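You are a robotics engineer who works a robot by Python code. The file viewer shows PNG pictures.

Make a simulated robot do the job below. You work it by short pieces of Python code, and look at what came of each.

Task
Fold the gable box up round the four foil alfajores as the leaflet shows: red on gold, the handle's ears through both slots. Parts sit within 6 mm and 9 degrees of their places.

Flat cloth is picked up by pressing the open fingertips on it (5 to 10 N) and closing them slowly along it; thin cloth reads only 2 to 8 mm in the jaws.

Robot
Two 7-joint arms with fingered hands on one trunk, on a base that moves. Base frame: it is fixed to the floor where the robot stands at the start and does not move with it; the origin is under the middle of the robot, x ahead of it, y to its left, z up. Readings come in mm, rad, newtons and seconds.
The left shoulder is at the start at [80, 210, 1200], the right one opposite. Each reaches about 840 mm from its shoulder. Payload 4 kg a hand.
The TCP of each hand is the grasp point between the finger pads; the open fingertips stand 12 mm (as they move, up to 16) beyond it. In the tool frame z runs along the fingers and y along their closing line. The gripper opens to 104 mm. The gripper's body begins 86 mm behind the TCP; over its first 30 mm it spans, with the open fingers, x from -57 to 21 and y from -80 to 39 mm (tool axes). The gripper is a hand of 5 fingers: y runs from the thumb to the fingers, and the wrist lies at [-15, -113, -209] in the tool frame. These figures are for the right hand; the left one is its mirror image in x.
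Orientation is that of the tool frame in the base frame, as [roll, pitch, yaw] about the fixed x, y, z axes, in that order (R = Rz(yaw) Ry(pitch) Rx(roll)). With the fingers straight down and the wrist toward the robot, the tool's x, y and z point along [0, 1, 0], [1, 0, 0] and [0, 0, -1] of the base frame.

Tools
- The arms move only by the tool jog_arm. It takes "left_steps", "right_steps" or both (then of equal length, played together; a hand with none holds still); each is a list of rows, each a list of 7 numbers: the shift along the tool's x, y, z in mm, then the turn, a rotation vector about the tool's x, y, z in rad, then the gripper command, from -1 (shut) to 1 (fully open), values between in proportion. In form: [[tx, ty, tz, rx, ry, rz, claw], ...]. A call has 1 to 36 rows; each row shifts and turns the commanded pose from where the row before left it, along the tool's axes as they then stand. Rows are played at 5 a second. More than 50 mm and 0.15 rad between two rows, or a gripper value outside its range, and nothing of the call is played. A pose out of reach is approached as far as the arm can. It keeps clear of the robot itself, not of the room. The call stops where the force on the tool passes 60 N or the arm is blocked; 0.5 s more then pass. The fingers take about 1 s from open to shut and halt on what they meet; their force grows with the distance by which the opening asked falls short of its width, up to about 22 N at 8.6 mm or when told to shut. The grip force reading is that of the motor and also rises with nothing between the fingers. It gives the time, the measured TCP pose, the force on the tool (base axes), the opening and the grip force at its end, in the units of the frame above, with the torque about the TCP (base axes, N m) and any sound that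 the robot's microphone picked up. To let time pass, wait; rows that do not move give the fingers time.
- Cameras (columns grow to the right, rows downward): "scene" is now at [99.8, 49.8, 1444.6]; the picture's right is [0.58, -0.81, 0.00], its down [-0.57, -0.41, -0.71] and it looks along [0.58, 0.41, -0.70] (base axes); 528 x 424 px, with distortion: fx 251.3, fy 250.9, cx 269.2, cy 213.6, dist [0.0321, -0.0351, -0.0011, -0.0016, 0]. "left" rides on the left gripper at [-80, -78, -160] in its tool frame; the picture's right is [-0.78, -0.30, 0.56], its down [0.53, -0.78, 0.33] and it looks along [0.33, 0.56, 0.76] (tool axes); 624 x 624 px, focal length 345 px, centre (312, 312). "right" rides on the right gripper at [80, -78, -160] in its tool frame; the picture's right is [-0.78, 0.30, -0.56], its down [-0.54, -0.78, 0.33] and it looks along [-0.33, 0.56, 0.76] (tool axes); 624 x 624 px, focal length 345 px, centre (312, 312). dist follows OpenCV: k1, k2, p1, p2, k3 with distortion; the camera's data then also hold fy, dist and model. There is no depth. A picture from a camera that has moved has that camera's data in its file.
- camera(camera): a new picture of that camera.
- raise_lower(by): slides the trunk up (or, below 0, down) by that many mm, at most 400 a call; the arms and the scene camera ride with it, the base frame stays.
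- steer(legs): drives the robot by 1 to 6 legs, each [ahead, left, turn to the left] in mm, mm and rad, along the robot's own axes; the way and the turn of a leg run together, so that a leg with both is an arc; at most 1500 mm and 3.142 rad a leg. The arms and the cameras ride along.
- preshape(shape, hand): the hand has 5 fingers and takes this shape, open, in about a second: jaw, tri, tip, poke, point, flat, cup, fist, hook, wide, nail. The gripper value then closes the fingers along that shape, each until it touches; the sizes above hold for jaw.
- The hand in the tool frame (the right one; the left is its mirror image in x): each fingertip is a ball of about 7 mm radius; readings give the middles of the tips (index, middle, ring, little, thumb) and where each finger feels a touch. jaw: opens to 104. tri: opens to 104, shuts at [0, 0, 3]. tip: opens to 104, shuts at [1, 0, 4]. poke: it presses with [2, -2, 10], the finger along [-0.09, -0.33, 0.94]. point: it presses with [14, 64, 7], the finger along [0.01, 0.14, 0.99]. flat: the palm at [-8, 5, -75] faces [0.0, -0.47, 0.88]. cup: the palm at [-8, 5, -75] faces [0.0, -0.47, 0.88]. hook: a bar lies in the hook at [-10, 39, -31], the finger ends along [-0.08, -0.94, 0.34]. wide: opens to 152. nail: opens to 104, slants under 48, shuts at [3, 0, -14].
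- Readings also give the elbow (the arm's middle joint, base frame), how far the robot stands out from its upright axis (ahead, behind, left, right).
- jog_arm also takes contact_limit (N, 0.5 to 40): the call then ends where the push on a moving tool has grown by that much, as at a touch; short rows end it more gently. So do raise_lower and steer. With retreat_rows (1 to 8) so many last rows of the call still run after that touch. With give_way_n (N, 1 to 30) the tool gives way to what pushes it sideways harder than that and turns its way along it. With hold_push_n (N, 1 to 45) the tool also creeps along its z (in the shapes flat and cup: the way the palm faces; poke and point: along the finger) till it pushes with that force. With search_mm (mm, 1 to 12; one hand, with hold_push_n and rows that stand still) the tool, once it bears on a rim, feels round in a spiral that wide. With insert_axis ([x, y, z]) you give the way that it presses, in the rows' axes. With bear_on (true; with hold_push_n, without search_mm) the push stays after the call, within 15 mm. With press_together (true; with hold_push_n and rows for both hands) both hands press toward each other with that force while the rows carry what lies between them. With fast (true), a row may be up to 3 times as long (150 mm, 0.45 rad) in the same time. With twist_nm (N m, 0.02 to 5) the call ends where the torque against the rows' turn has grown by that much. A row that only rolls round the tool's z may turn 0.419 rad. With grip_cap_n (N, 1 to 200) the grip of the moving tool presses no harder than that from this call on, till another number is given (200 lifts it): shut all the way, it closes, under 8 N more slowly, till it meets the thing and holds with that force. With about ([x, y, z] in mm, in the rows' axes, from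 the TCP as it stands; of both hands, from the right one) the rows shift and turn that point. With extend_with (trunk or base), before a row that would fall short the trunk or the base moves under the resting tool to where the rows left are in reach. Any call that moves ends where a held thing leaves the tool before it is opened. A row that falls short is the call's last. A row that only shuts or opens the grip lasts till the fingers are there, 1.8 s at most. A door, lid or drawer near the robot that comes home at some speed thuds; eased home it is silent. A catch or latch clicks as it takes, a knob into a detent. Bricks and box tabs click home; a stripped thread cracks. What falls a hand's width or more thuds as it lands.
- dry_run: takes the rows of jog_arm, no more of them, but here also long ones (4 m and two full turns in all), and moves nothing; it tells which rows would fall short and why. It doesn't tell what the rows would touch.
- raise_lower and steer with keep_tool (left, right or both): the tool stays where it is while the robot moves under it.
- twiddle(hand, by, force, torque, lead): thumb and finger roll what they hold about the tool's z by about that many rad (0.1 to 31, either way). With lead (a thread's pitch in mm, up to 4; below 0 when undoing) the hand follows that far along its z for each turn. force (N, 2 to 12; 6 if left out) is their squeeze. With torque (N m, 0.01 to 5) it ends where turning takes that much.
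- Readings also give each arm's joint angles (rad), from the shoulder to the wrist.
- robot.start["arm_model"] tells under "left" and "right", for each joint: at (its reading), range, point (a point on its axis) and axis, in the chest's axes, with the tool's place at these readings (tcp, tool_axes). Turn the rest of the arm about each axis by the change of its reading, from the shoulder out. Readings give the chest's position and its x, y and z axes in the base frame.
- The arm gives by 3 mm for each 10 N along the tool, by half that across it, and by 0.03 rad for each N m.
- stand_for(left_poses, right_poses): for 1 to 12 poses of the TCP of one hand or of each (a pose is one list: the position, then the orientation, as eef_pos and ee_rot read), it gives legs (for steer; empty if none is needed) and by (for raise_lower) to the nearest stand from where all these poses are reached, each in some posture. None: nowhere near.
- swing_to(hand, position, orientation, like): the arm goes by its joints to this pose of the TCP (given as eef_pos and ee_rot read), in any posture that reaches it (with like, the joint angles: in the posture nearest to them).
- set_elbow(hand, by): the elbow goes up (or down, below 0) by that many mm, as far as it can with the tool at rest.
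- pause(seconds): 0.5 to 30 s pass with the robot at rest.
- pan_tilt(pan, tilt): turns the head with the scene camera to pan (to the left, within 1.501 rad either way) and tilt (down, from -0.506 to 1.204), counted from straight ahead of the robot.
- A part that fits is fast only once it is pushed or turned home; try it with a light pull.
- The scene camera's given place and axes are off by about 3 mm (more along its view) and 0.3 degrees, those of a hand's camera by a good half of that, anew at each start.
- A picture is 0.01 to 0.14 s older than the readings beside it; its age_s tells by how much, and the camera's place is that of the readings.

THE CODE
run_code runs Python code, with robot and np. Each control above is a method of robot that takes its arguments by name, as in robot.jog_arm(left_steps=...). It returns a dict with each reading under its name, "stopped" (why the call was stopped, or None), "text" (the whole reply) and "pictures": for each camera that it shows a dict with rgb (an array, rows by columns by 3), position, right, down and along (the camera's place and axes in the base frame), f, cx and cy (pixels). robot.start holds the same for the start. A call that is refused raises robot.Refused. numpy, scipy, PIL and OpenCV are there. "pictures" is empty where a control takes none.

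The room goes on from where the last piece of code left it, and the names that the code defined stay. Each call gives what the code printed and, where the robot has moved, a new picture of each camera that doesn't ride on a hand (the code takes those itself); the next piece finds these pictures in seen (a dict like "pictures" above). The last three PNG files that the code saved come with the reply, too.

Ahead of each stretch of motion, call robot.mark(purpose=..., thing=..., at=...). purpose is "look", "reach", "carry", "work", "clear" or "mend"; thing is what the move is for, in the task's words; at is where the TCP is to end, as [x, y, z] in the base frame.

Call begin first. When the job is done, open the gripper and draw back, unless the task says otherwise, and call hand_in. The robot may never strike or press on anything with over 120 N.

Request:
begin()

```text
The code runs in /workdir/runs/start0.
clock: 0.0
left_eef_pos: [331.7, 456.2, 1175.3]
left_ee_rot: [-3.139, 0.002, 1.572]
left_force: [0.2, 0.9, 0.4]
left_torque: [-0.02, -0.01, -0.03]
left_finger_gap: 103.5
left_finger_force: 0.0
left_shape: jaw
left_fingertips: [[-5.6, 58.0, 3.2], [10.6, 59.1, 4.6], [27.1, 59.7, 0.1], [43.4, 56.9, -18.4], [0.0, -58.9, 2.9]]
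left_joint angles: [1.541, 1.36, -0.496, 1.78, 1.461, -2.012, 0.04]
left_elbow: [77.4, 498.0, 1119.0]
right_eef_pos: [484.4, 95.8, 1118.6]
right_ee_rot: [-3.141, 0.0, 1.569]
right_force: [-0.4, 0.5, 0.1]
right_torque: [0.02, -0.03, 0.02]
right_finger_gap: 103.5
right_finger_force: 0.0
right_shape: jaw
right_fingertips: [[5.3, 57.2, 3.9], [-11.1, 59.6, 4.3], [-27.8, 58.7, -0.5], [-42.4, 57.2, -18.7], [0.1, -59.2, 2.7]]
right_joint angles: [-0.035, 1.899, -1.482, 1.424, 1.239, -1.63, 1.433]
right_elbow: [363.2, -223.6, 1294.3]
trunk travel left (down, up): [-575.0, 265.0]
robot x, y, heading: [2.3, 3.8, -0.001]
stands out: [561.0, 270.0, 559.0, 275.0]
chest position: [2.8, 2.1, 1200.2]
chest axes: [[1.0, 0.0, -0.0022], [0.0, 1.0, -0.0017], [0.0022, 0.0017, 1.0]]
head pan, tilt: [0.62, 0.775]
at 0 s; pictures: scene
```

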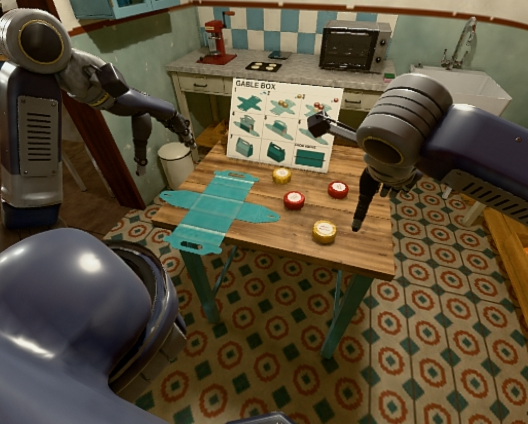

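```python
from PIL import Image
import cv2, json
print(robot.start.keys())
for k,v in robot.start.items():
    if k not in ('pictures','text'): print(k, v)
def save(p,name,scale=1):
    im=Image.fromarray(p['rgb'])
    if scale!=1: im=im.resize((int(im.width*scale),int(im.height*scale)),Image.LANCZOS)
    im.save(name)
P={}
for c in ['scene','left','right']:
    r=robot.camera(camera=c)
    P[c]=r['pictures'][c]
    print(c,{k:v for k,v in P[c].items() if k!='rgb'})
save(P['scene'],'scene.png',3)
save(P['left'],'left.png',1.5)
save(P['right'],'right.png',1.5)
```

```text
dict_keys(['stopped', 'text', 'clock', 'left_eef_pos', 'left_ee_rot', 'left_force', 'left_torque', 'left_finger_gap', 'left_finger_force', 'left_shape', 'left_fingertips', 'left_joint angles', 'left_elbow', 'right_eef_pos', 'right_ee_rot', 'right_force', 'right_torque', 'right_finger_gap', 'right_finger_force', 'right_shape', 'right_fingertips', 'right_joint angles', 'right_elbow', 'trunk travel left (down, up)', 'robot x, y, heading', 'stands out', 'chest position', 'chest axes', 'head pan, tilt', 'pictures', 'arm_model'])
stopped None
clock 0.0
left_eef_pos [331.7, 456.2, 1175.3]
left_ee_rot [-3.139, 0.002, 1.572]
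left_force [0.2, 0.9, 0.4]
left_torque [-0.02, -0.01, -0.03]
left_finger_gap 103.5
left_finger_force 0.0
left_shape jaw
left_fingertips [[-5.6, 58.0, 3.2], [10.6, 59.1, 4.6], [27.1, 59.7, 0.1], [43.4, 56.9, -18.4], [0.0, -58.9, 2.9]]
left_joint angles [1.541, 1.36, -0.496, 1.78, 1.461, -2.012, 0.04]
left_elbow [77.4, 498.0, 1119.0]
right_eef_pos [484.4, 95.8, 1118.6]
right_ee_rot [-3.141, 0.0, 1.569]
right_force [-0.4, 0.5, 0.1]
right_torque [0.02, -0.03, 0.02]
right_finger_gap 103.5
right_finger_force 0.0
right_shape jaw
right_fingertips [[5.3, 57.2, 3.9], [-11.1, 59.6, 4.3], [-27.8, 58.7, -0.5], [-42.4, 57.2, -18.7], [0.1, -59.2, 2.7]]
right_joint angles [-0.035, 1.899, -1.482, 1.424, 1.239, -1.63, 1.433]
right_elbow [363.2, -223.6, 1294.3]
trunk travel left (down, up) [-575.0, 265.0]
robot x, y, heading [2.3, 3.8, -0.001]
stands out [561.0, 270.0, 559.0, 275.0]
chest position [2.8, 2.1, 1200.2]
chest axes [[1.0, 0.0, -0.0022], [0.0, 1.0, -0.0017], [0.0022, 0.0017, 1.0]]
head pan, tilt [0.62, 0.775]
arm_model {'left': {'at': [1.5406, 1.35961, -0.49498, 1.77954, 1.46171, -2.01254, 0.04102], 'range': [[-1.8675, 1.8675], [-1.15192, 2.16421], [-2.56563, 2.56563], [0.03491, 2.56563], [-2.86234, 2.86234], [-2.00713, 2.00713], [-3.00197, 3.00197]], 'point': [[77.2, 207.9, 70.6], [77.4, 208.0, 0.6], [80.1, 296.0, -18.1], [76.8, 497.9, -79.0], [118.6, 474.5, 6.6], [212.8, 466.9, 187.3], [255.1, 466.9, 131.5]], 'axis': [[-0.0022, -0.0017, 1.0], [0.9995, -0.0301, 0.0021], [-0.0299, -0.9777, 0.208], [0.8776, -0.1253, -0.4628], [-0.462, 0.0375, -0.8861], [-0.032, -0.9992, -0.0256], [-0.6038, -0.0011, 0.7972]], 'slides': [False, False, False, False, False, False, False], 'tcp': [326.8, 452.1, -21.6], 'tool_axes': [[-0.0006, 1.0, 0.0009], [1.0, 0.0006, 0.0024], [0.0024, 0.0009, -1.0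]]}, 'right': {'at': [-0.0356, 1.89944, -1.48144, 1.42401, 1.23918, -1.62944, 1.43361], 'range': [[-1.8675, 1.8675], [-1.15192, 2.16421], [-2.56563, 2.56563], [0.03491, 2.56563], [-2.86234, 2.86234], [-2.00713, 2.00713], [-3.00197, 3.00197]], 'point': [[77.2, -212.1, 69.9], [77.4, -212.0, -0.1], [162.5, -209.0, 29.2], [362.2, -221.9, 95.7], [350.5, -124.8, 102.2], [365.7, 76.8, 129.3], [408.0, 77.0, 73.5]], 'axis': [[0.0022, 0.0017, -1.0], [0.0356, -0.9994, -0.0016], [0.9452, 0.0331, 0.3249], [-0.3201, -0.1023, 0.9418], [0.0745, 0.9884, 0.1327], [0.7888, -0.1398, 0.5985], [0.6047, 0.002, -0.7965]], 'slides': [False, False, False, False, False, False, False], 'tcp': [480.0, 92.4, -79.5], 'tool_axes': [[0.0013, 1.0, 0.0034], [1.0, -0.0013, 0.0036], [0.0036, 0.0034, -1.0]]}}
scene {'position': array([  99.8,   49.8, 1444.6]), 'right': array([ 5.801e-01, -8.145e-01,  1.000e-04]), 'down': array([-0.5712, -0.4069, -0.7128]), 'along': array([ 0.5807,  0.4135, -0.7013]), 'f': 251.3, 'cx': 269.2, 'cy': 213.6, 'fy': 250.9, 'dist': array([ 0.0321, -0.0351, -0.0011, -0.0016,  0.    ]), 'model': 'radial', 'age_s': 0.122}
left {'position': array([ 254.9,  376.4, 1337.1]), 'right': array([-0.2962, -0.7779, -0.5542]), 'down': array([-0.7786,  0.5327, -0.3317]), 'along': array([ 0.5532,  0.3332, -0.7635]), 'f': 345.3, 'cx': 312.0, 'cy': 312.0, 'age_s': 0.111}
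right {'position': array([ 408.3,  175.6, 1279.1]), 'right': array([ 0.2943, -0.7769,  0.5566]), 'down': array([-0.7767, -0.5338, -0.3344]), 'along': array([ 0.557 , -0.3338, -0.7605]), 'f': 345.3, 'cx': 312.0, 'cy': 312.0, 'age_s': 0.122}
at 0 s; pictures: scene.png, left.png, right.png
```

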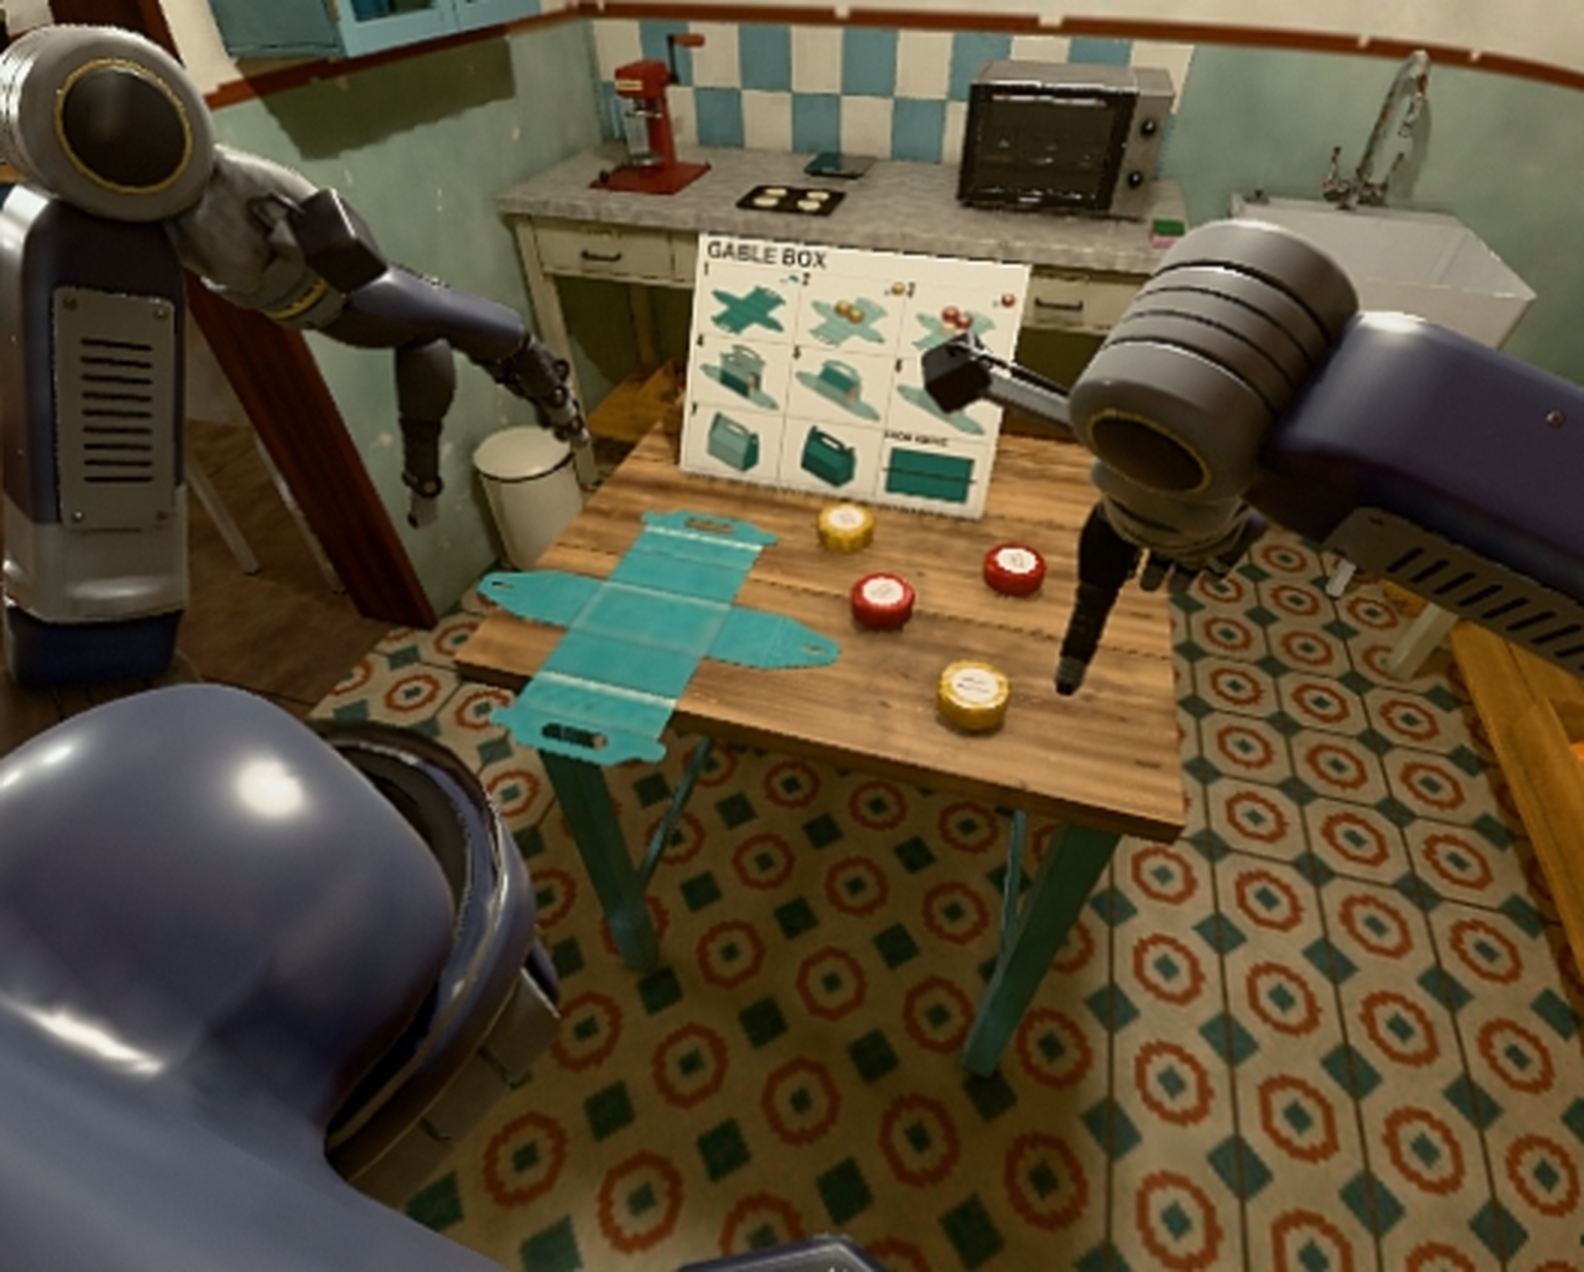

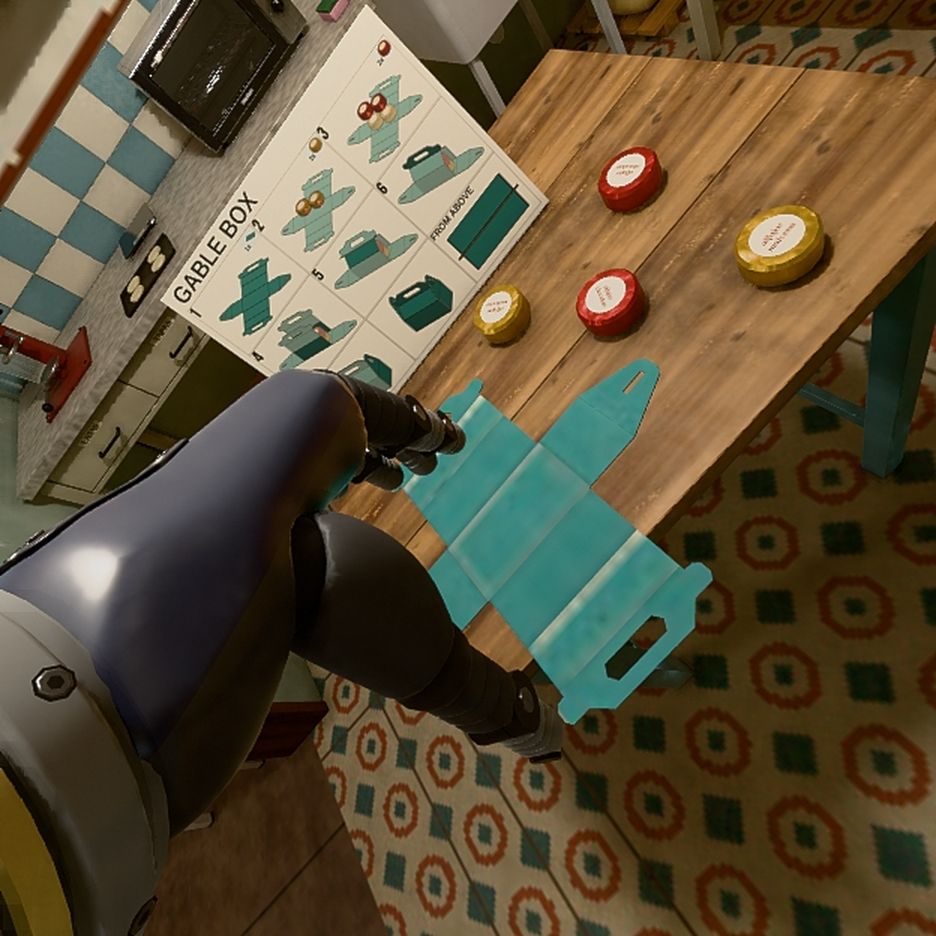

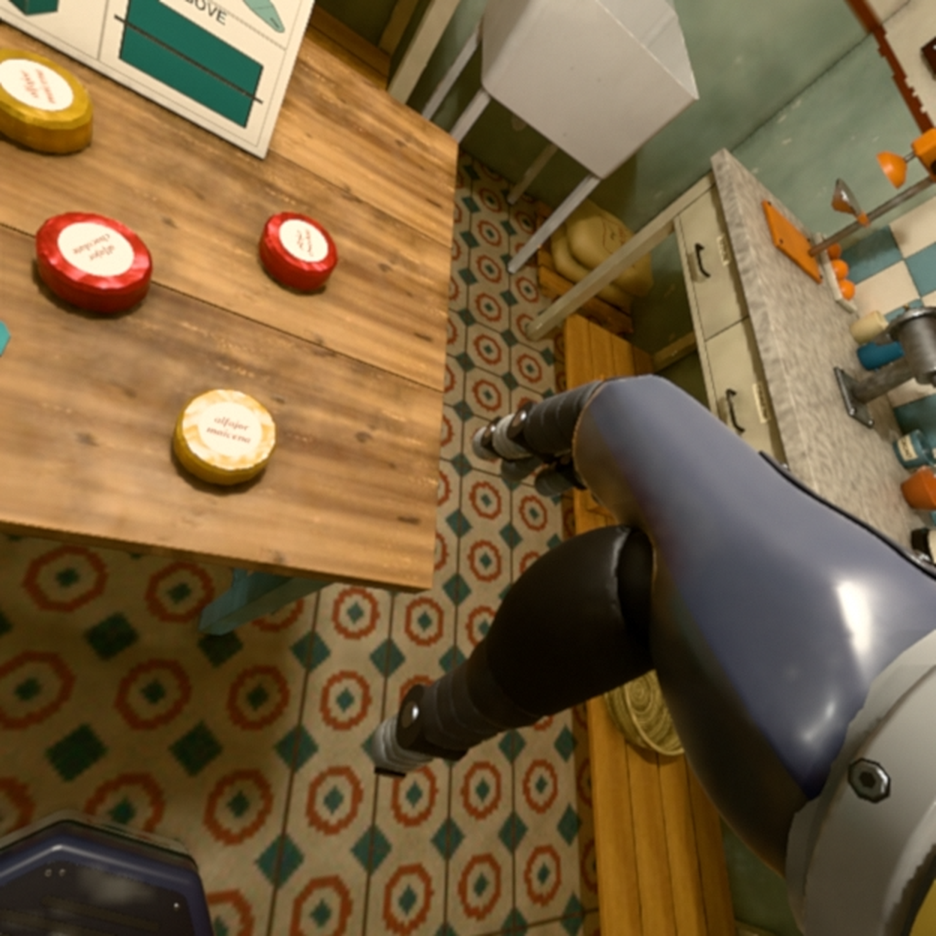

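```python
def ray(p,u,v):
    if 'dist' in p:
        K=np.array([[p['f'],0,p['cx']],[0,p['fy'],p['cy']],[0,0,1]])
        x,y=cv2.undistortPoints(np.array([[[u,v]]],float),K,np.array(p['dist']))[0,0]
    else:
        x,y=(u-p['cx'])/p['f'],(v-p['cy'])/p['f']
    d=p['right']*x+p['down']*y+p['along']
    return np.array(p['position'],float),d/np.linalg.norm(d)
def proj(p,X):
    X=np.atleast_2d(np.array(X,float))-p['position']
    x=X@p['right'];y=X@p['down'];z=X@p['along']
    x=x/z;y=y/z
    if 'dist' in p:
        k1,k2,p1,p2,k3=p['dist'];r2=x*x+y*y
        s=1+k1*r2+k2*r2*r2+k3*r2**3
        xd=x*s+2*p1*x*y+p2*(r2+2*x*x);yd=y*s+p1*(r2+2*y*y)+2*p2*x*y
        return np.c_[p['cx']+p['f']*xd,p['cy']+p['fy']*yd]
    return np.c_[p['cx']+p['f']*x,p['cy']+p['f']*y]
def tri(*obs):
    A=np.zeros((3,3));b=np.zeros(3);rs=[]
    for p,u,v in obs:
        o,d=ray(p,u,v);M=np.eye(3)-np.outer(d,d);A+=M;b+=M@o;rs.append((o,M))
    X=np.linalg.solve(A,b)
    return X,[round(float(np.linalg.norm(M@(X-o))),1) for o,M in rs]
def onz(p,u,v,z):
    o,d=ray(p,u,v);return o+d*(z-o[2])/d[2]
def crop(p,x0,y0,x1,y1,s,name,grid=True):
    im=Image.fromarray(p['rgb']).crop((x0,y0,x1,y1)).resize(((x1-x0)*s,(y1-y0)*s),Image.BICUBIC)
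    a=np.array(im)
    if grid:
        st=20
        for x in range((x0//st+1)*st,x1,st):
            X=int((x-x0+0.5)*s);cv2.line(a,(X,0),(X,10),(255,255,0),1);cv2.putText(a,str(x),(X-12,22),0,0.4,(255,255,0),1)
        for y in range((y0//st+1)*st,y1,st):
            Y=int((y-y0+0.5)*s);cv2.line(a,(0,Y),(10,Y),(255,255,0),1);cv2.putText(a,str(y),(12,Y+4),0,0.4,(255,255,0),1)
    Image.fromarray(a).save(name)
def stack(cam,n=8):
    ims=[robot.camera(camera=cam)['pictures'][cam] for i in range(n)]
    p=dict(ims[0]);p['rgb']=np.mean([q['rgb'].astype(float) for q in ims],0).round().astype(np.uint8);return p
P0={c:stack(c) for c in P}
# leaflet corners in left
src=np.float32([[161,300],[368,5],[549,205],[345,450]])/1.5
H=cv2.getPerspectiveTransform(src,np.float32([[0,0],[1400,0],[1400,1150],[0,1150]]))
Image.fromarray(cv2.warpPerspective(P0['left']['rgb'],H,(1400,1150),flags=cv2.INTER_CUBIC)).save('leaf.png')
crop(P0['scene'],215,65,355,185,9,'leaf2.png',False)
```

```text
at 0 s; pictures: leaf.png, leaf2.png
```

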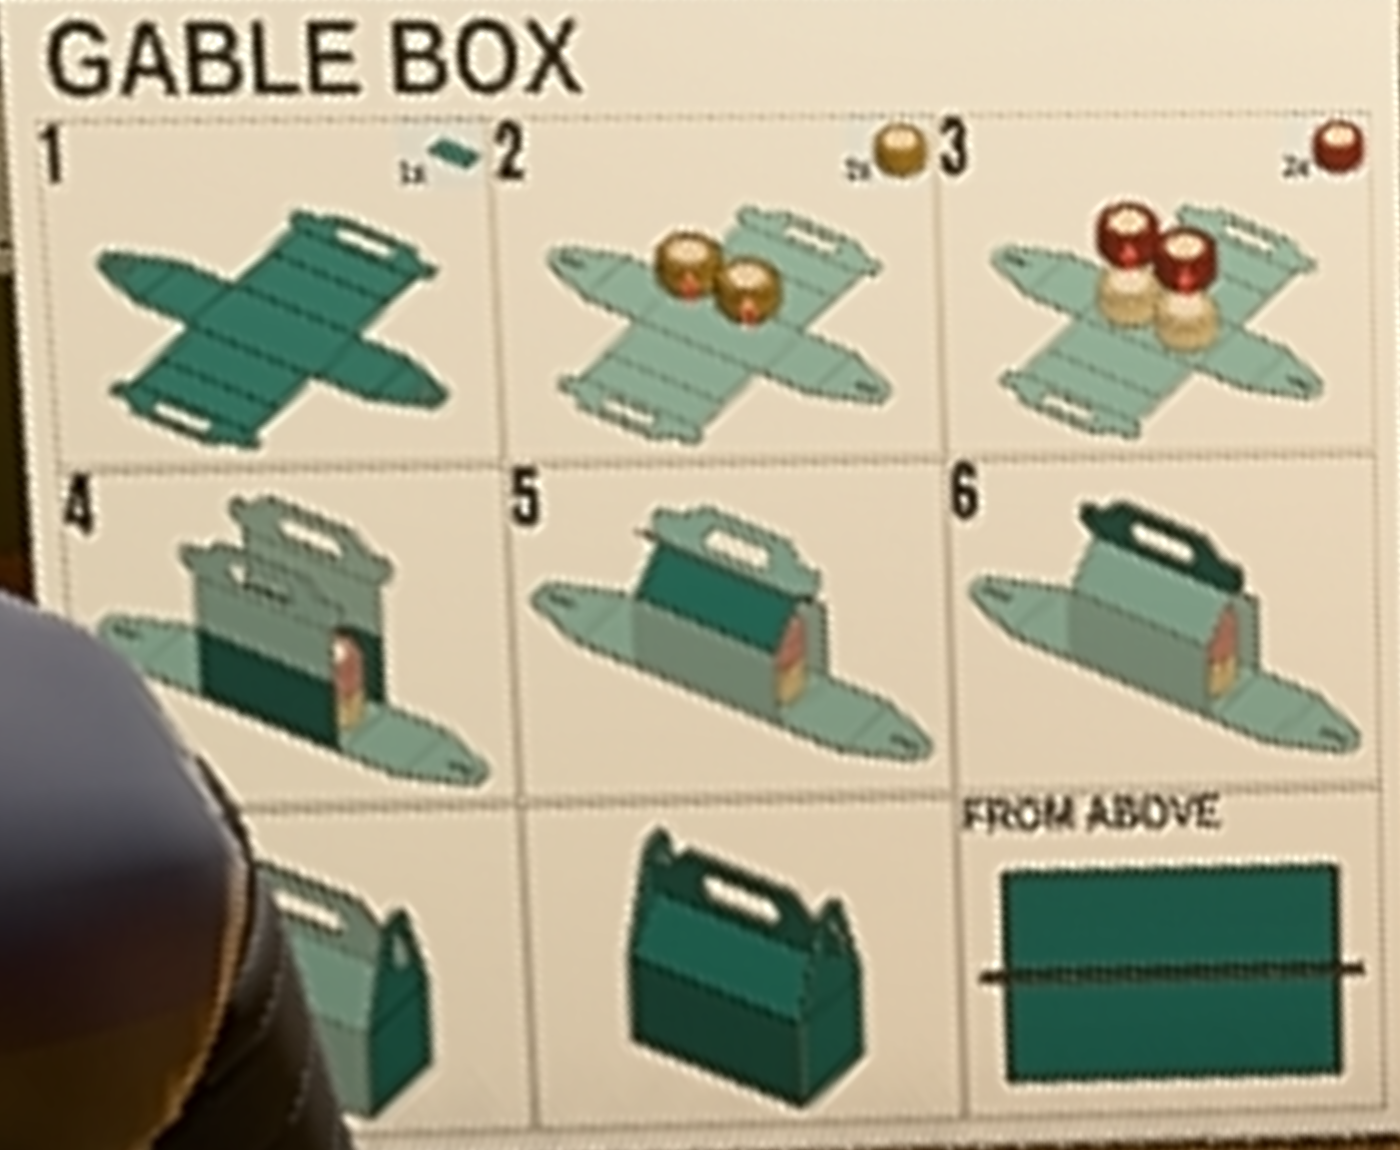

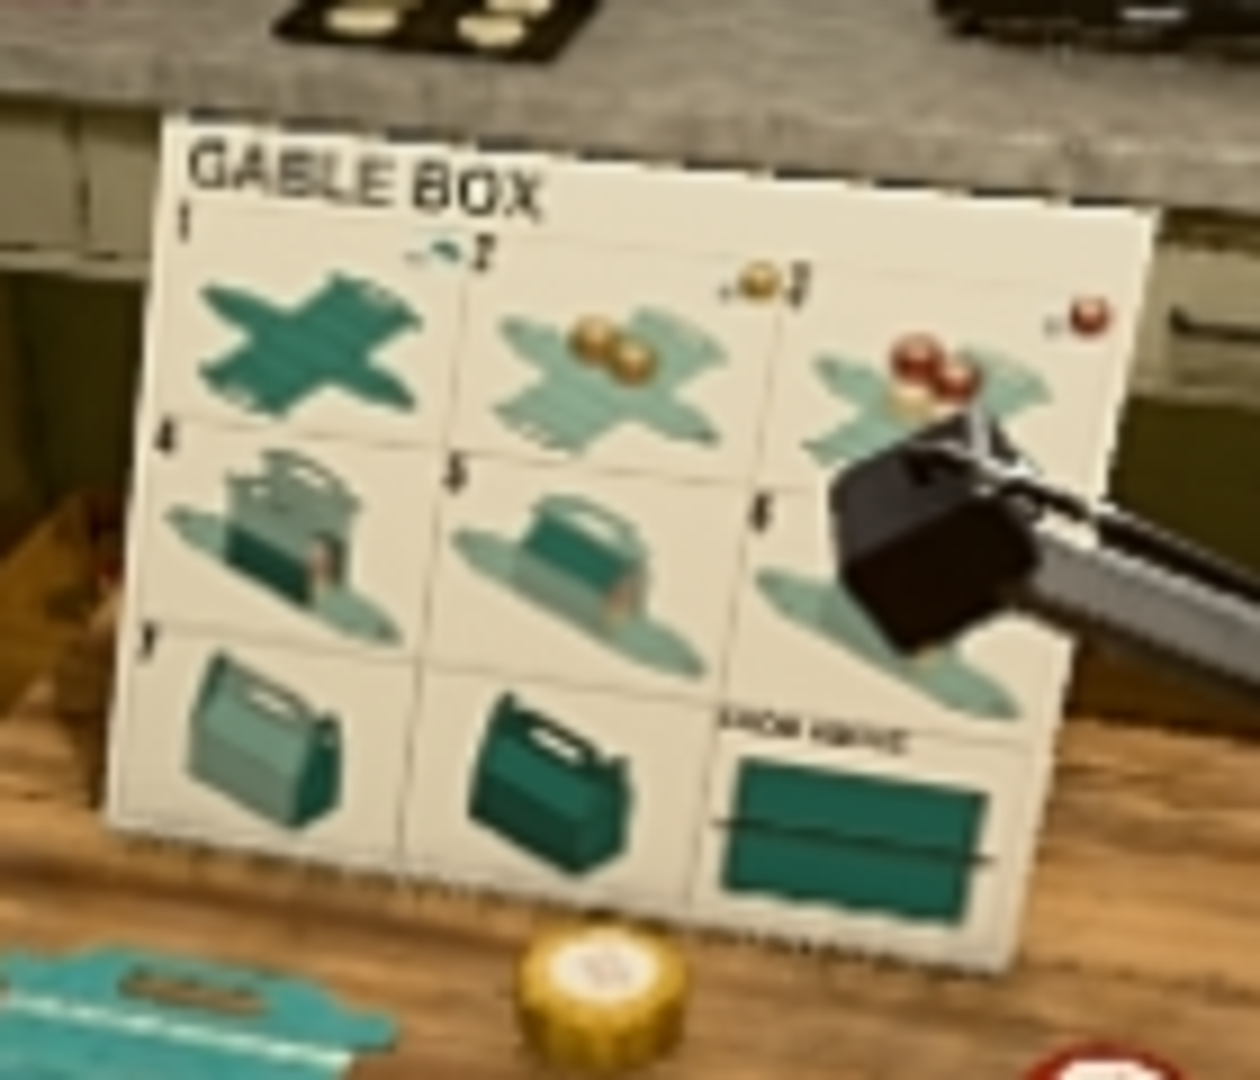

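```python
crop(P0['scene'],145,155,355,265,7,'a.png')
crop(P0['left'],255,225,485,490,5,'b.png')
crop(P0['left'],300,80,570,240,5,'c.png')
```

```text
at 0 s; pictures: a.png, b.png, c.png
```

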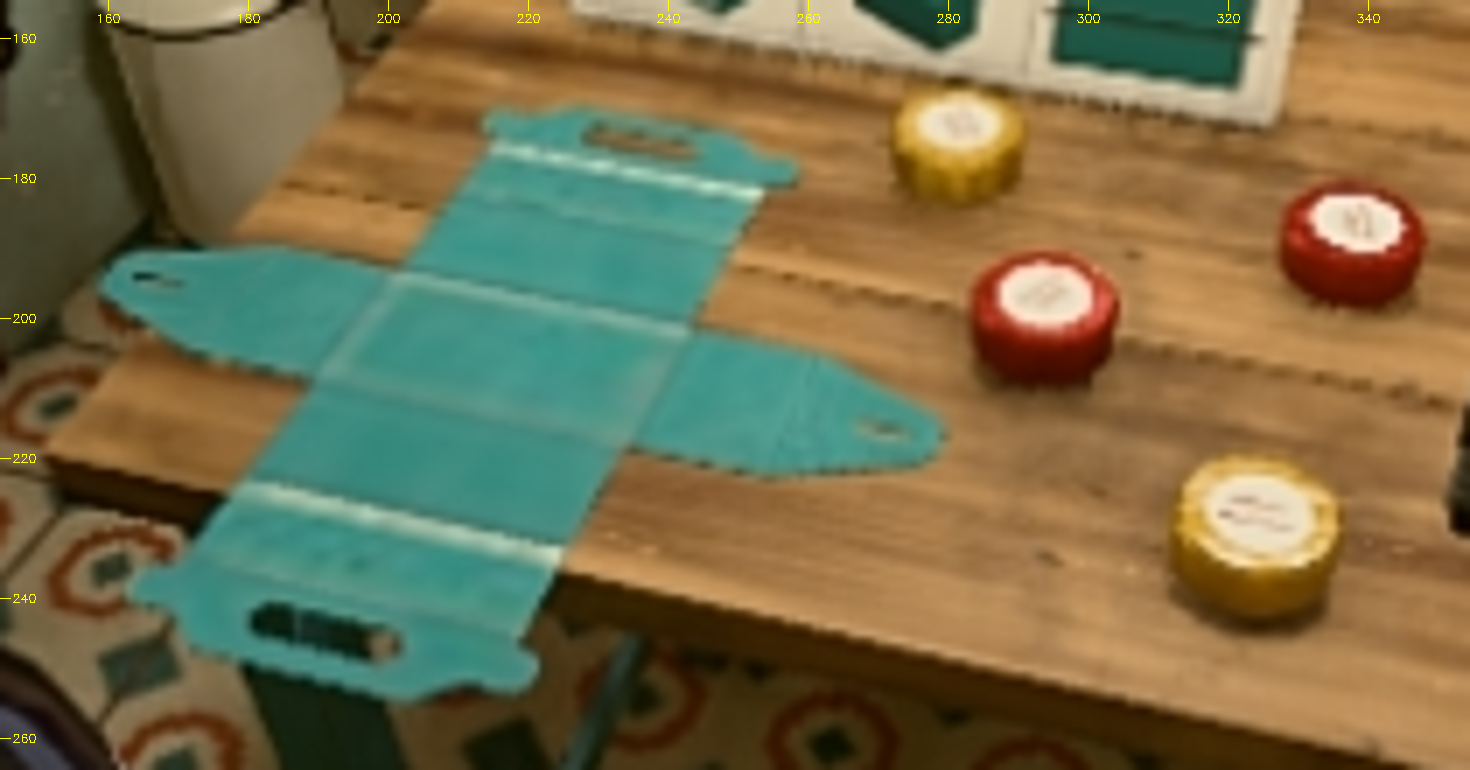

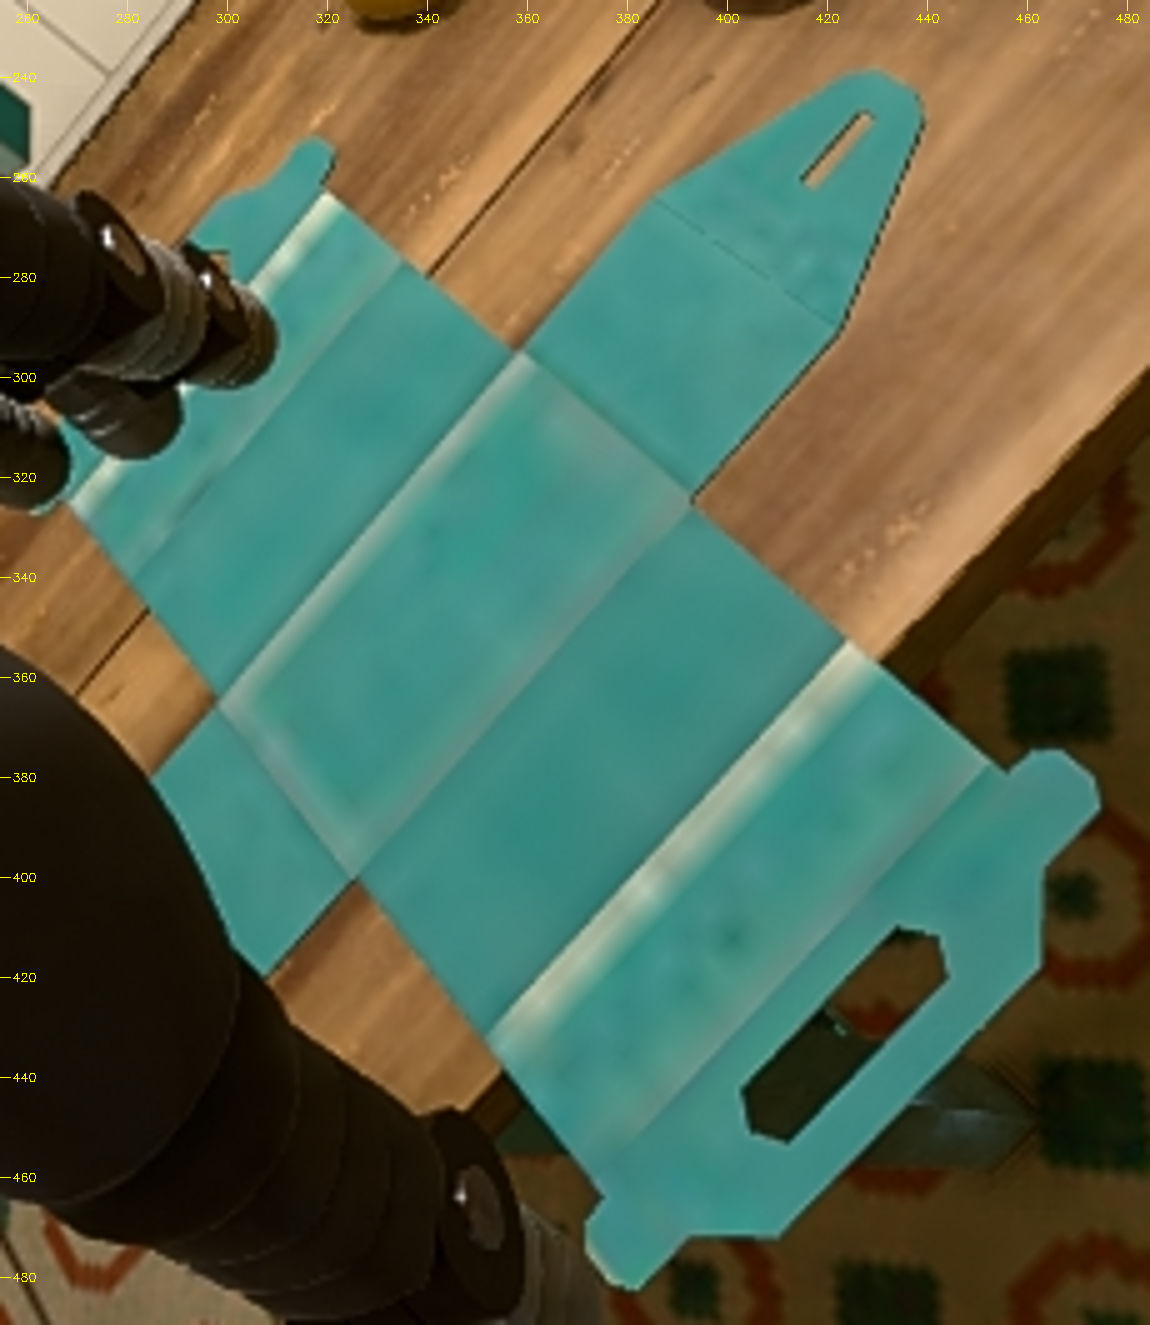

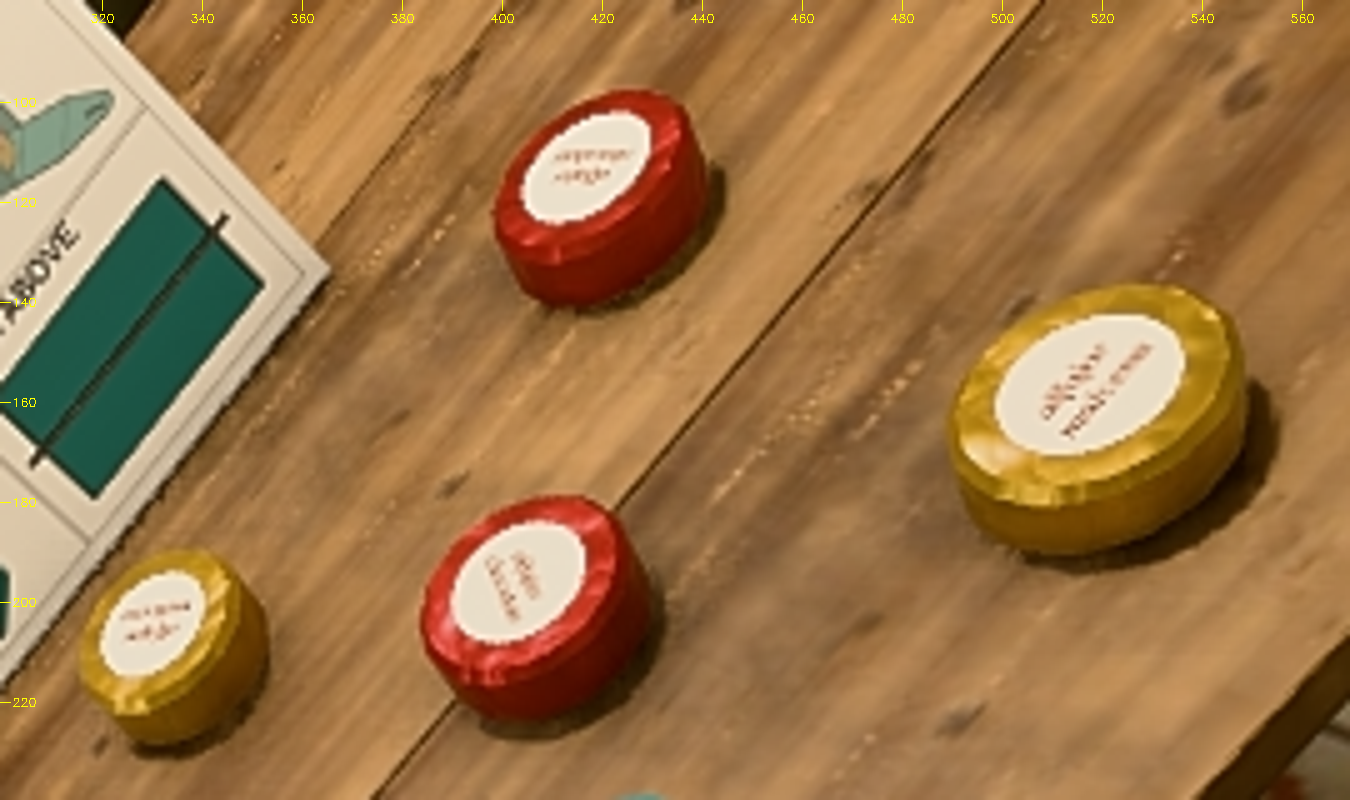

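```python
def label_centres(p):
    a=p['rgb'].astype(int)
    hsv=cv2.cvtColor(p['rgb'],cv2.COLOR_RGB2HSV)
    m=((hsv[...,1]<70)&(hsv[...,2]>185)).astype(np.uint8)
    cs,_=cv2.findContours(m,cv2.RETR_EXTERNAL,cv2.CHAIN_APPROX_NONE)
    out=[]
    for c in cs:
        A=cv2.contourArea(c)
        if 40<A<5000 and len(c)>8:
            e=cv2.fitEllipse(c)
            if abs(np.pi*e[1][0]*e[1][1]/4/A-1)<0.12: out.append((round(e[0][0],2),round(e[0][1],2),round(e[1][0],1),round(e[1][1],1)))
    return out
for c in P0: print(c,label_centres(P0[c]))
S=lambda x,y:(P0['scene'],145+x/7-0.5,155+y/7-0.5)
Lb=lambda x,y:(P0['left'],255+x/5-0.5,225+y/5-0.5)
for n,a,b in [('FR',S(693,331),Lb(520,350)),('NR',S(628,451),Lb(692,503)),('NL',S(308,378),Lb(355,878)),('FL',S(402,268),Lb(218,708)),('nearwallR',S(563,552),Lb(848,638)),('nearwallL',S(243,480),Lb(487,1040)),('slotR',S(881,430),Lb(838,150)),('hole near',S(325,632),Lb(845,1035)),('farroofR',S(762,190),Lb(325,190))]:
    print(n,tri(a,b))
```

```text
scene [(30.0, 345.83, 6.1, 42.8), (89.16, 262.38, 17.0, 22.5), (324.6, 227.88, 9.1, 13.5), (293.87, 196.8, 6.8, 11.5), (338.42, 186.39, 6.9, 11.5), (3.25, 77.49, 7.1, 10.9), (7.72, 67.62, 9.7, 13.0)]
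left [(60.29, 380.73, 35.4, 37.1), (330.05, 204.41, 14.7, 22.9), (403.26, 195.95, 19.3, 28.3), (517.56, 156.39, 23.6, 38.1), (416.84, 113.0, 16.0, 27.7), (59.99, 81.43, 34.4, 47.9)]
right [(571.46, 406.79, 21.4, 53.8), (63.43, 165.71, 30.6, 49.6), (201.79, 160.09, 21.3, 33.5), (22.79, 56.04, 25.9, 51.7)]
FR (array([566.61962433, 489.65104286, 875.06932443]), [0.6, 0.6])
NR (array([489.13162149, 464.17293427, 871.61628502]), [0.8, 0.8])
NL (array([431.71305285, 604.2757987 , 885.91927742]), [1.1, 1.1])
FL (array([513.55212837, 634.72905312, 878.97801041]), [2.5, 2.5])
nearwallR (array([426.21301123, 443.53375512, 876.12435205]), [0.8, 0.8])
nearwallL (array([374.93309329, 585.84221479, 877.26502682]), [0.5, 0.5])
slotR (array([560.91631864, 374.36447576, 878.48379986]), [0.9, 0.9])
hole near (array([336.84070839, 492.23388799, 877.14799594]), [0.1, 0.1])
farroofR (array([669.13089829, 527.07019182, 880.06986087]), [0.7, 0.7])
at 0 s; pictures: none, as the robot has not moved
```

```python
def topview(p,z,xr,yr,s=2,name=None,R=np.eye(2),o=(0,0),step=50):
    xs=np.arange(xr[1],xr[0],-1/s);ys=np.arange(yr[1],yr[0],-1/s)
    Y,X=np.meshgrid(ys,xs)
    XY=np.c_[X.ravel(),Y.ravel()]@np.array(R).T+np.array(o)[:2]
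    uv=proj(p,np.c_[XY,np.full(X.size,z)]).astype(np.float32)
    a=cv2.remap(p['rgb'],uv[:,0].reshape(X.shape),uv[:,1].reshape(X.shape),cv2.INTER_CUBIC)
    b=a.copy()
    for x in range(int(np.ceil(xr[0]/step)*step),int(xr[1]),step):
        r=int(round((xr[1]-x)*s));cv2.line(b,(0,r),(a.shape[1],r),(255,255,255),1);cv2.putText(a,str(x),(2,r-2),0,0.45,(255,255,0),1);cv2.putText(b,str(x),(2,r-2),0,0.45,(255,255,0),1)
    for y in range(int(np.ceil(yr[0]/step)*step),int(yr[1]),step):
        c=int(round((yr[1]-y)*s));cv2.line(b,(c,0),(c,a.shape[0]),(255,255,255),1);cv2.putText(a,str(y),(c+2,12),0,0.45,(255,255,0),1);cv2.putText(b,str(y),(c+2,12),0,0.45,(255,255,0),1)
    a=(0.7*a+0.3*b).astype(np.uint8)
    if name: Image.fromarray(a).save(name)
    return a
L0,S0,R0=P0['left'],P0['scene'],P0['right']
print('gold far',tri((L0,330.05,204.41),(R0,22.79,56.04),(S0,145+958/7-.5,155+124/7-.5)))
print('red near',tri((L0,403.26,195.95),(R0,63.43,165.71),(S0,293.87,196.8)))
print('red far',tri((L0,416.84,113.0),(R0,201.79,160.09),(S0,338.42,186.39)))
print('gold near',tri((L0,517.56,156.39),(R0,229/1.5,429/1.5),(S0,324.6,227.88)))
topview(L0,877,(250,950),(0,800),1.6,'a.png');topview(S0,877,(250,1100),(0,850),1.4,'b.png');
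```

```text
gold far (array([754.01291702, 457.29167165, 898.19799174]), [1.4, 3.6, 4.3])
red near (array([660.49713881, 347.41126826, 899.2325078 ]), [1.4, 3.2, 3.3])
red far (array([796.28322164, 250.71628679, 899.29117085]), [1.9, 3.6, 3.4])
gold near (array([593.01446437, 203.08634461, 900.02988944]), [1.9, 3.0, 2.5])
at 0 s; pictures: a.png, b.png
```

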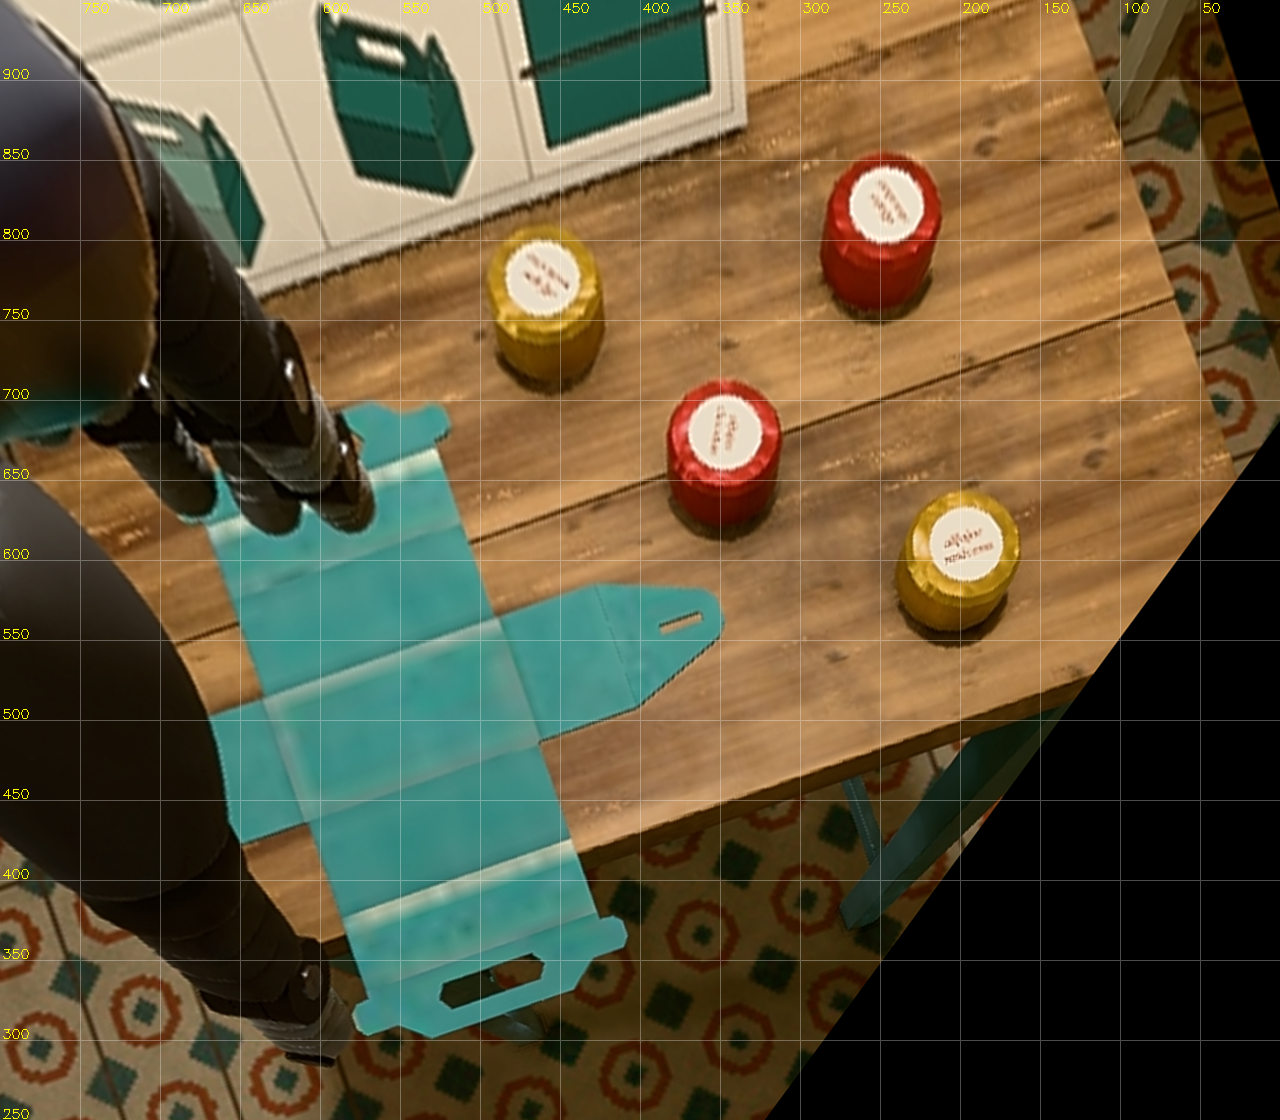

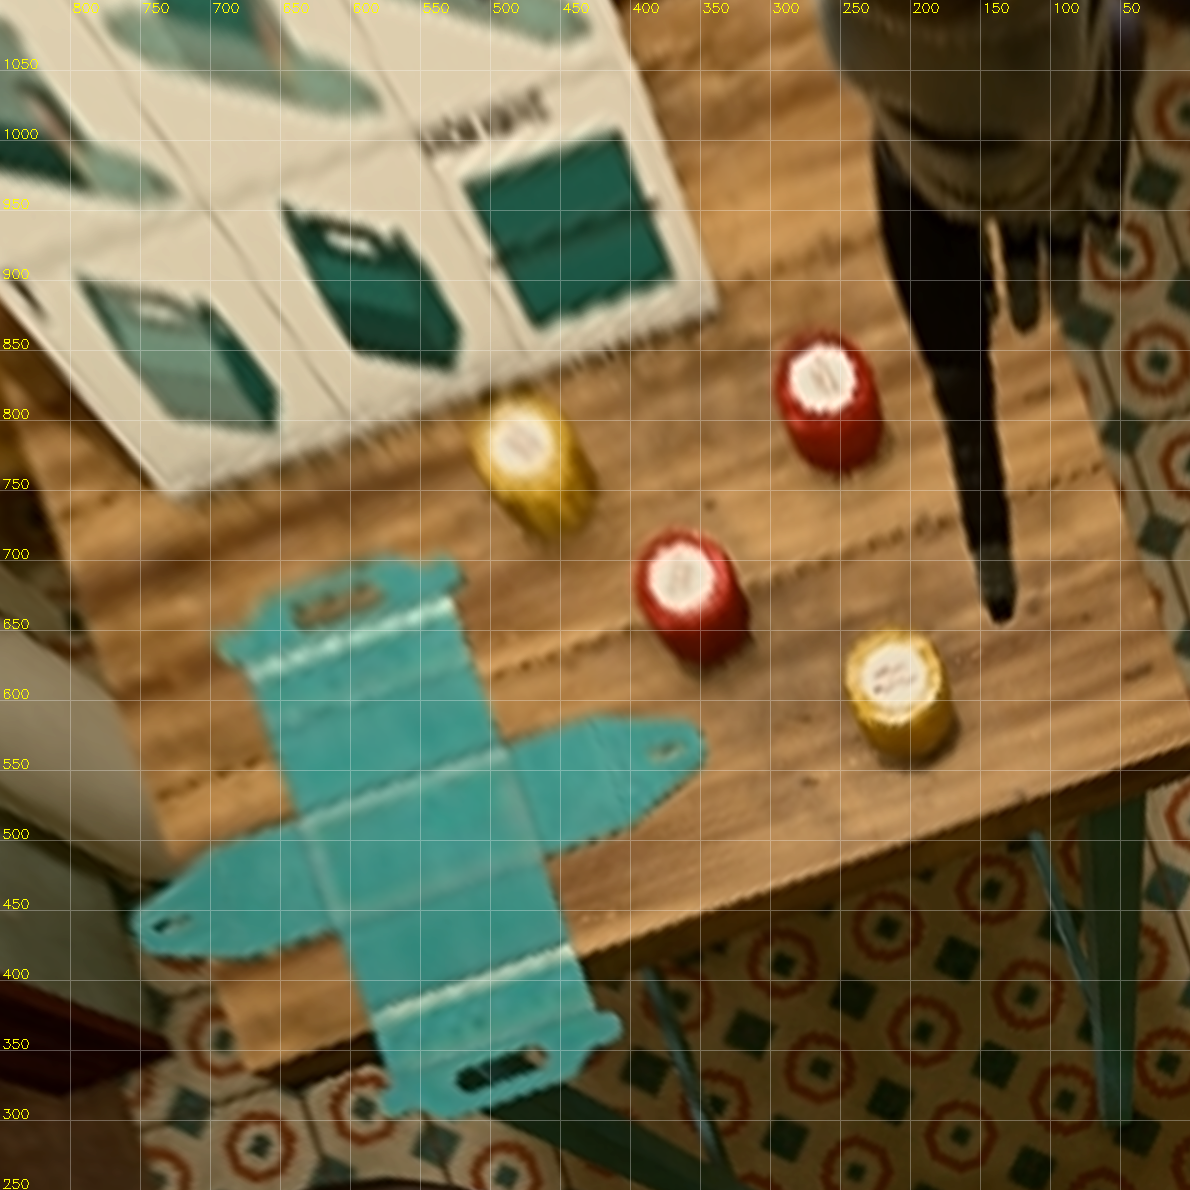

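```python
from scipy.spatial.transform import Rotation as Rot, Slerp
np.set_printoptions(precision=1,suppress=True,linewidth=160)
zt=875
C={n:onz(*Lb(*q),zt) for n,q in dict(FR=(520,350),NR=(692,503),NL=(355,878),FL=(218,708)).items()}
print(C)
O=np.mean(list(C.values()),0);d=(C['FL']+C['NL']-C['FR']-C['NR']);th=np.arctan2(d[1],d[0])-np.pi/2
print(O,np.degrees(th))
def Rz(a): return Rot.from_euler('z',a).as_matrix()
def toB(X): return (np.array(X)-O)@Rz(th)
pts=dict(FR=(520,350),NR=(692,503),NL=(355,878),FL=(218,708),nwR=(848,638),nwL=(487,1040),nrR=(988,755),nrL=(592,1178),earRb=(1008,772),earR1=(1032,749),earR2=(1062,749),earR3=(1094,778),earR4=(1102,812),earR5=(1046,868),hR=(1042,965),hL=(778,1237),earL5=(690,1237),earL4=(638,1290),earL3=(616,1286),earL2=(586,1250),earL1=(586,1218),earLb=(604,1197),
 h1=(897,926),h2=(938,932),h3=(949,976),h4=(789,1143),h5=(750,1135),h6=(740,1092),
 e1=(652,198),e2=(841,332),t1=(848,73),t2=(878,68),t3=(916,90),t4=(924,120),s1=(863,112),s2=(876,120),s3=(815,190),s4=(801,180),fwR=(402,258),frR=(330,190),eL=(265,978))
for n,q in pts.items(): print(n,toB(onz(*Lb(*q),zt))[:2])
topview(L0,zt,(-220,220),(-240,240),2.8,'a.png',Rz(th)[:2,:2],O,20);
```

```text
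{'FR': array([565.9, 489.7, 875. ]), 'NR': array([486.6, 463.7, 875. ]), 'NL': array([437.1, 609.5, 875. ]), 'FL': array([513.1, 637.4, 875. ])}
[500.7 550.1 875. ] 19.227458637649686
FR [ 41.7 -78.5]
NR [-41.7 -76.9]
NL [-40.5  77. ]
FL [40.5 78.4]
nwR [-104.3  -76.5]
nwL [-105.6   75.6]
nrR [-152.  -77.]
nrL [-152.3   76.2]
earRb [-158.4  -77.1]
earR1 [-158.8  -85.3]
earR2 [-163.9  -90.1]
earR3 [-174.   -89.6]
earR4 [-180.6  -84.5]
earR5 [-180.2  -65.3]
hR [-194.6  -47.1]
hL [-194.4   47.3]
earL5 [-179.8   65.2]
earL4 [-179.5   85. ]
earL3 [-175.1   89.1]
earL2 [-163.7   89.7]
earL1 [-158.1   84.3]
earLb [-157.8   76.8]
h1 [-164.4  -29.3]
h2 [-172.4  -35.4]
h3 [-181.3  -29.4]
h4 [-181.3   29.3]
h5 [-173.3   35.6]
h6 [-164.4   30.1]
e1 [  41.1 -142.5]
e2 [ -41.1 -142.3]
t1 [  15.6 -207.2]
t2 [   8.6 -212.9]
t3 [  -6.6 -212.8]
t4 [ -15.4 -206.4]
s1 [   2.4 -199.4]
s2 [  -2.9 -199.3]
s3 [  -2.9 -172.3]
s4 [   3.2 -172.6]
fwR [105.8 -76.3]
frR [153.5 -78.1]
eL [-40.1 120.3]
at 0 s; pictures: a.png
```

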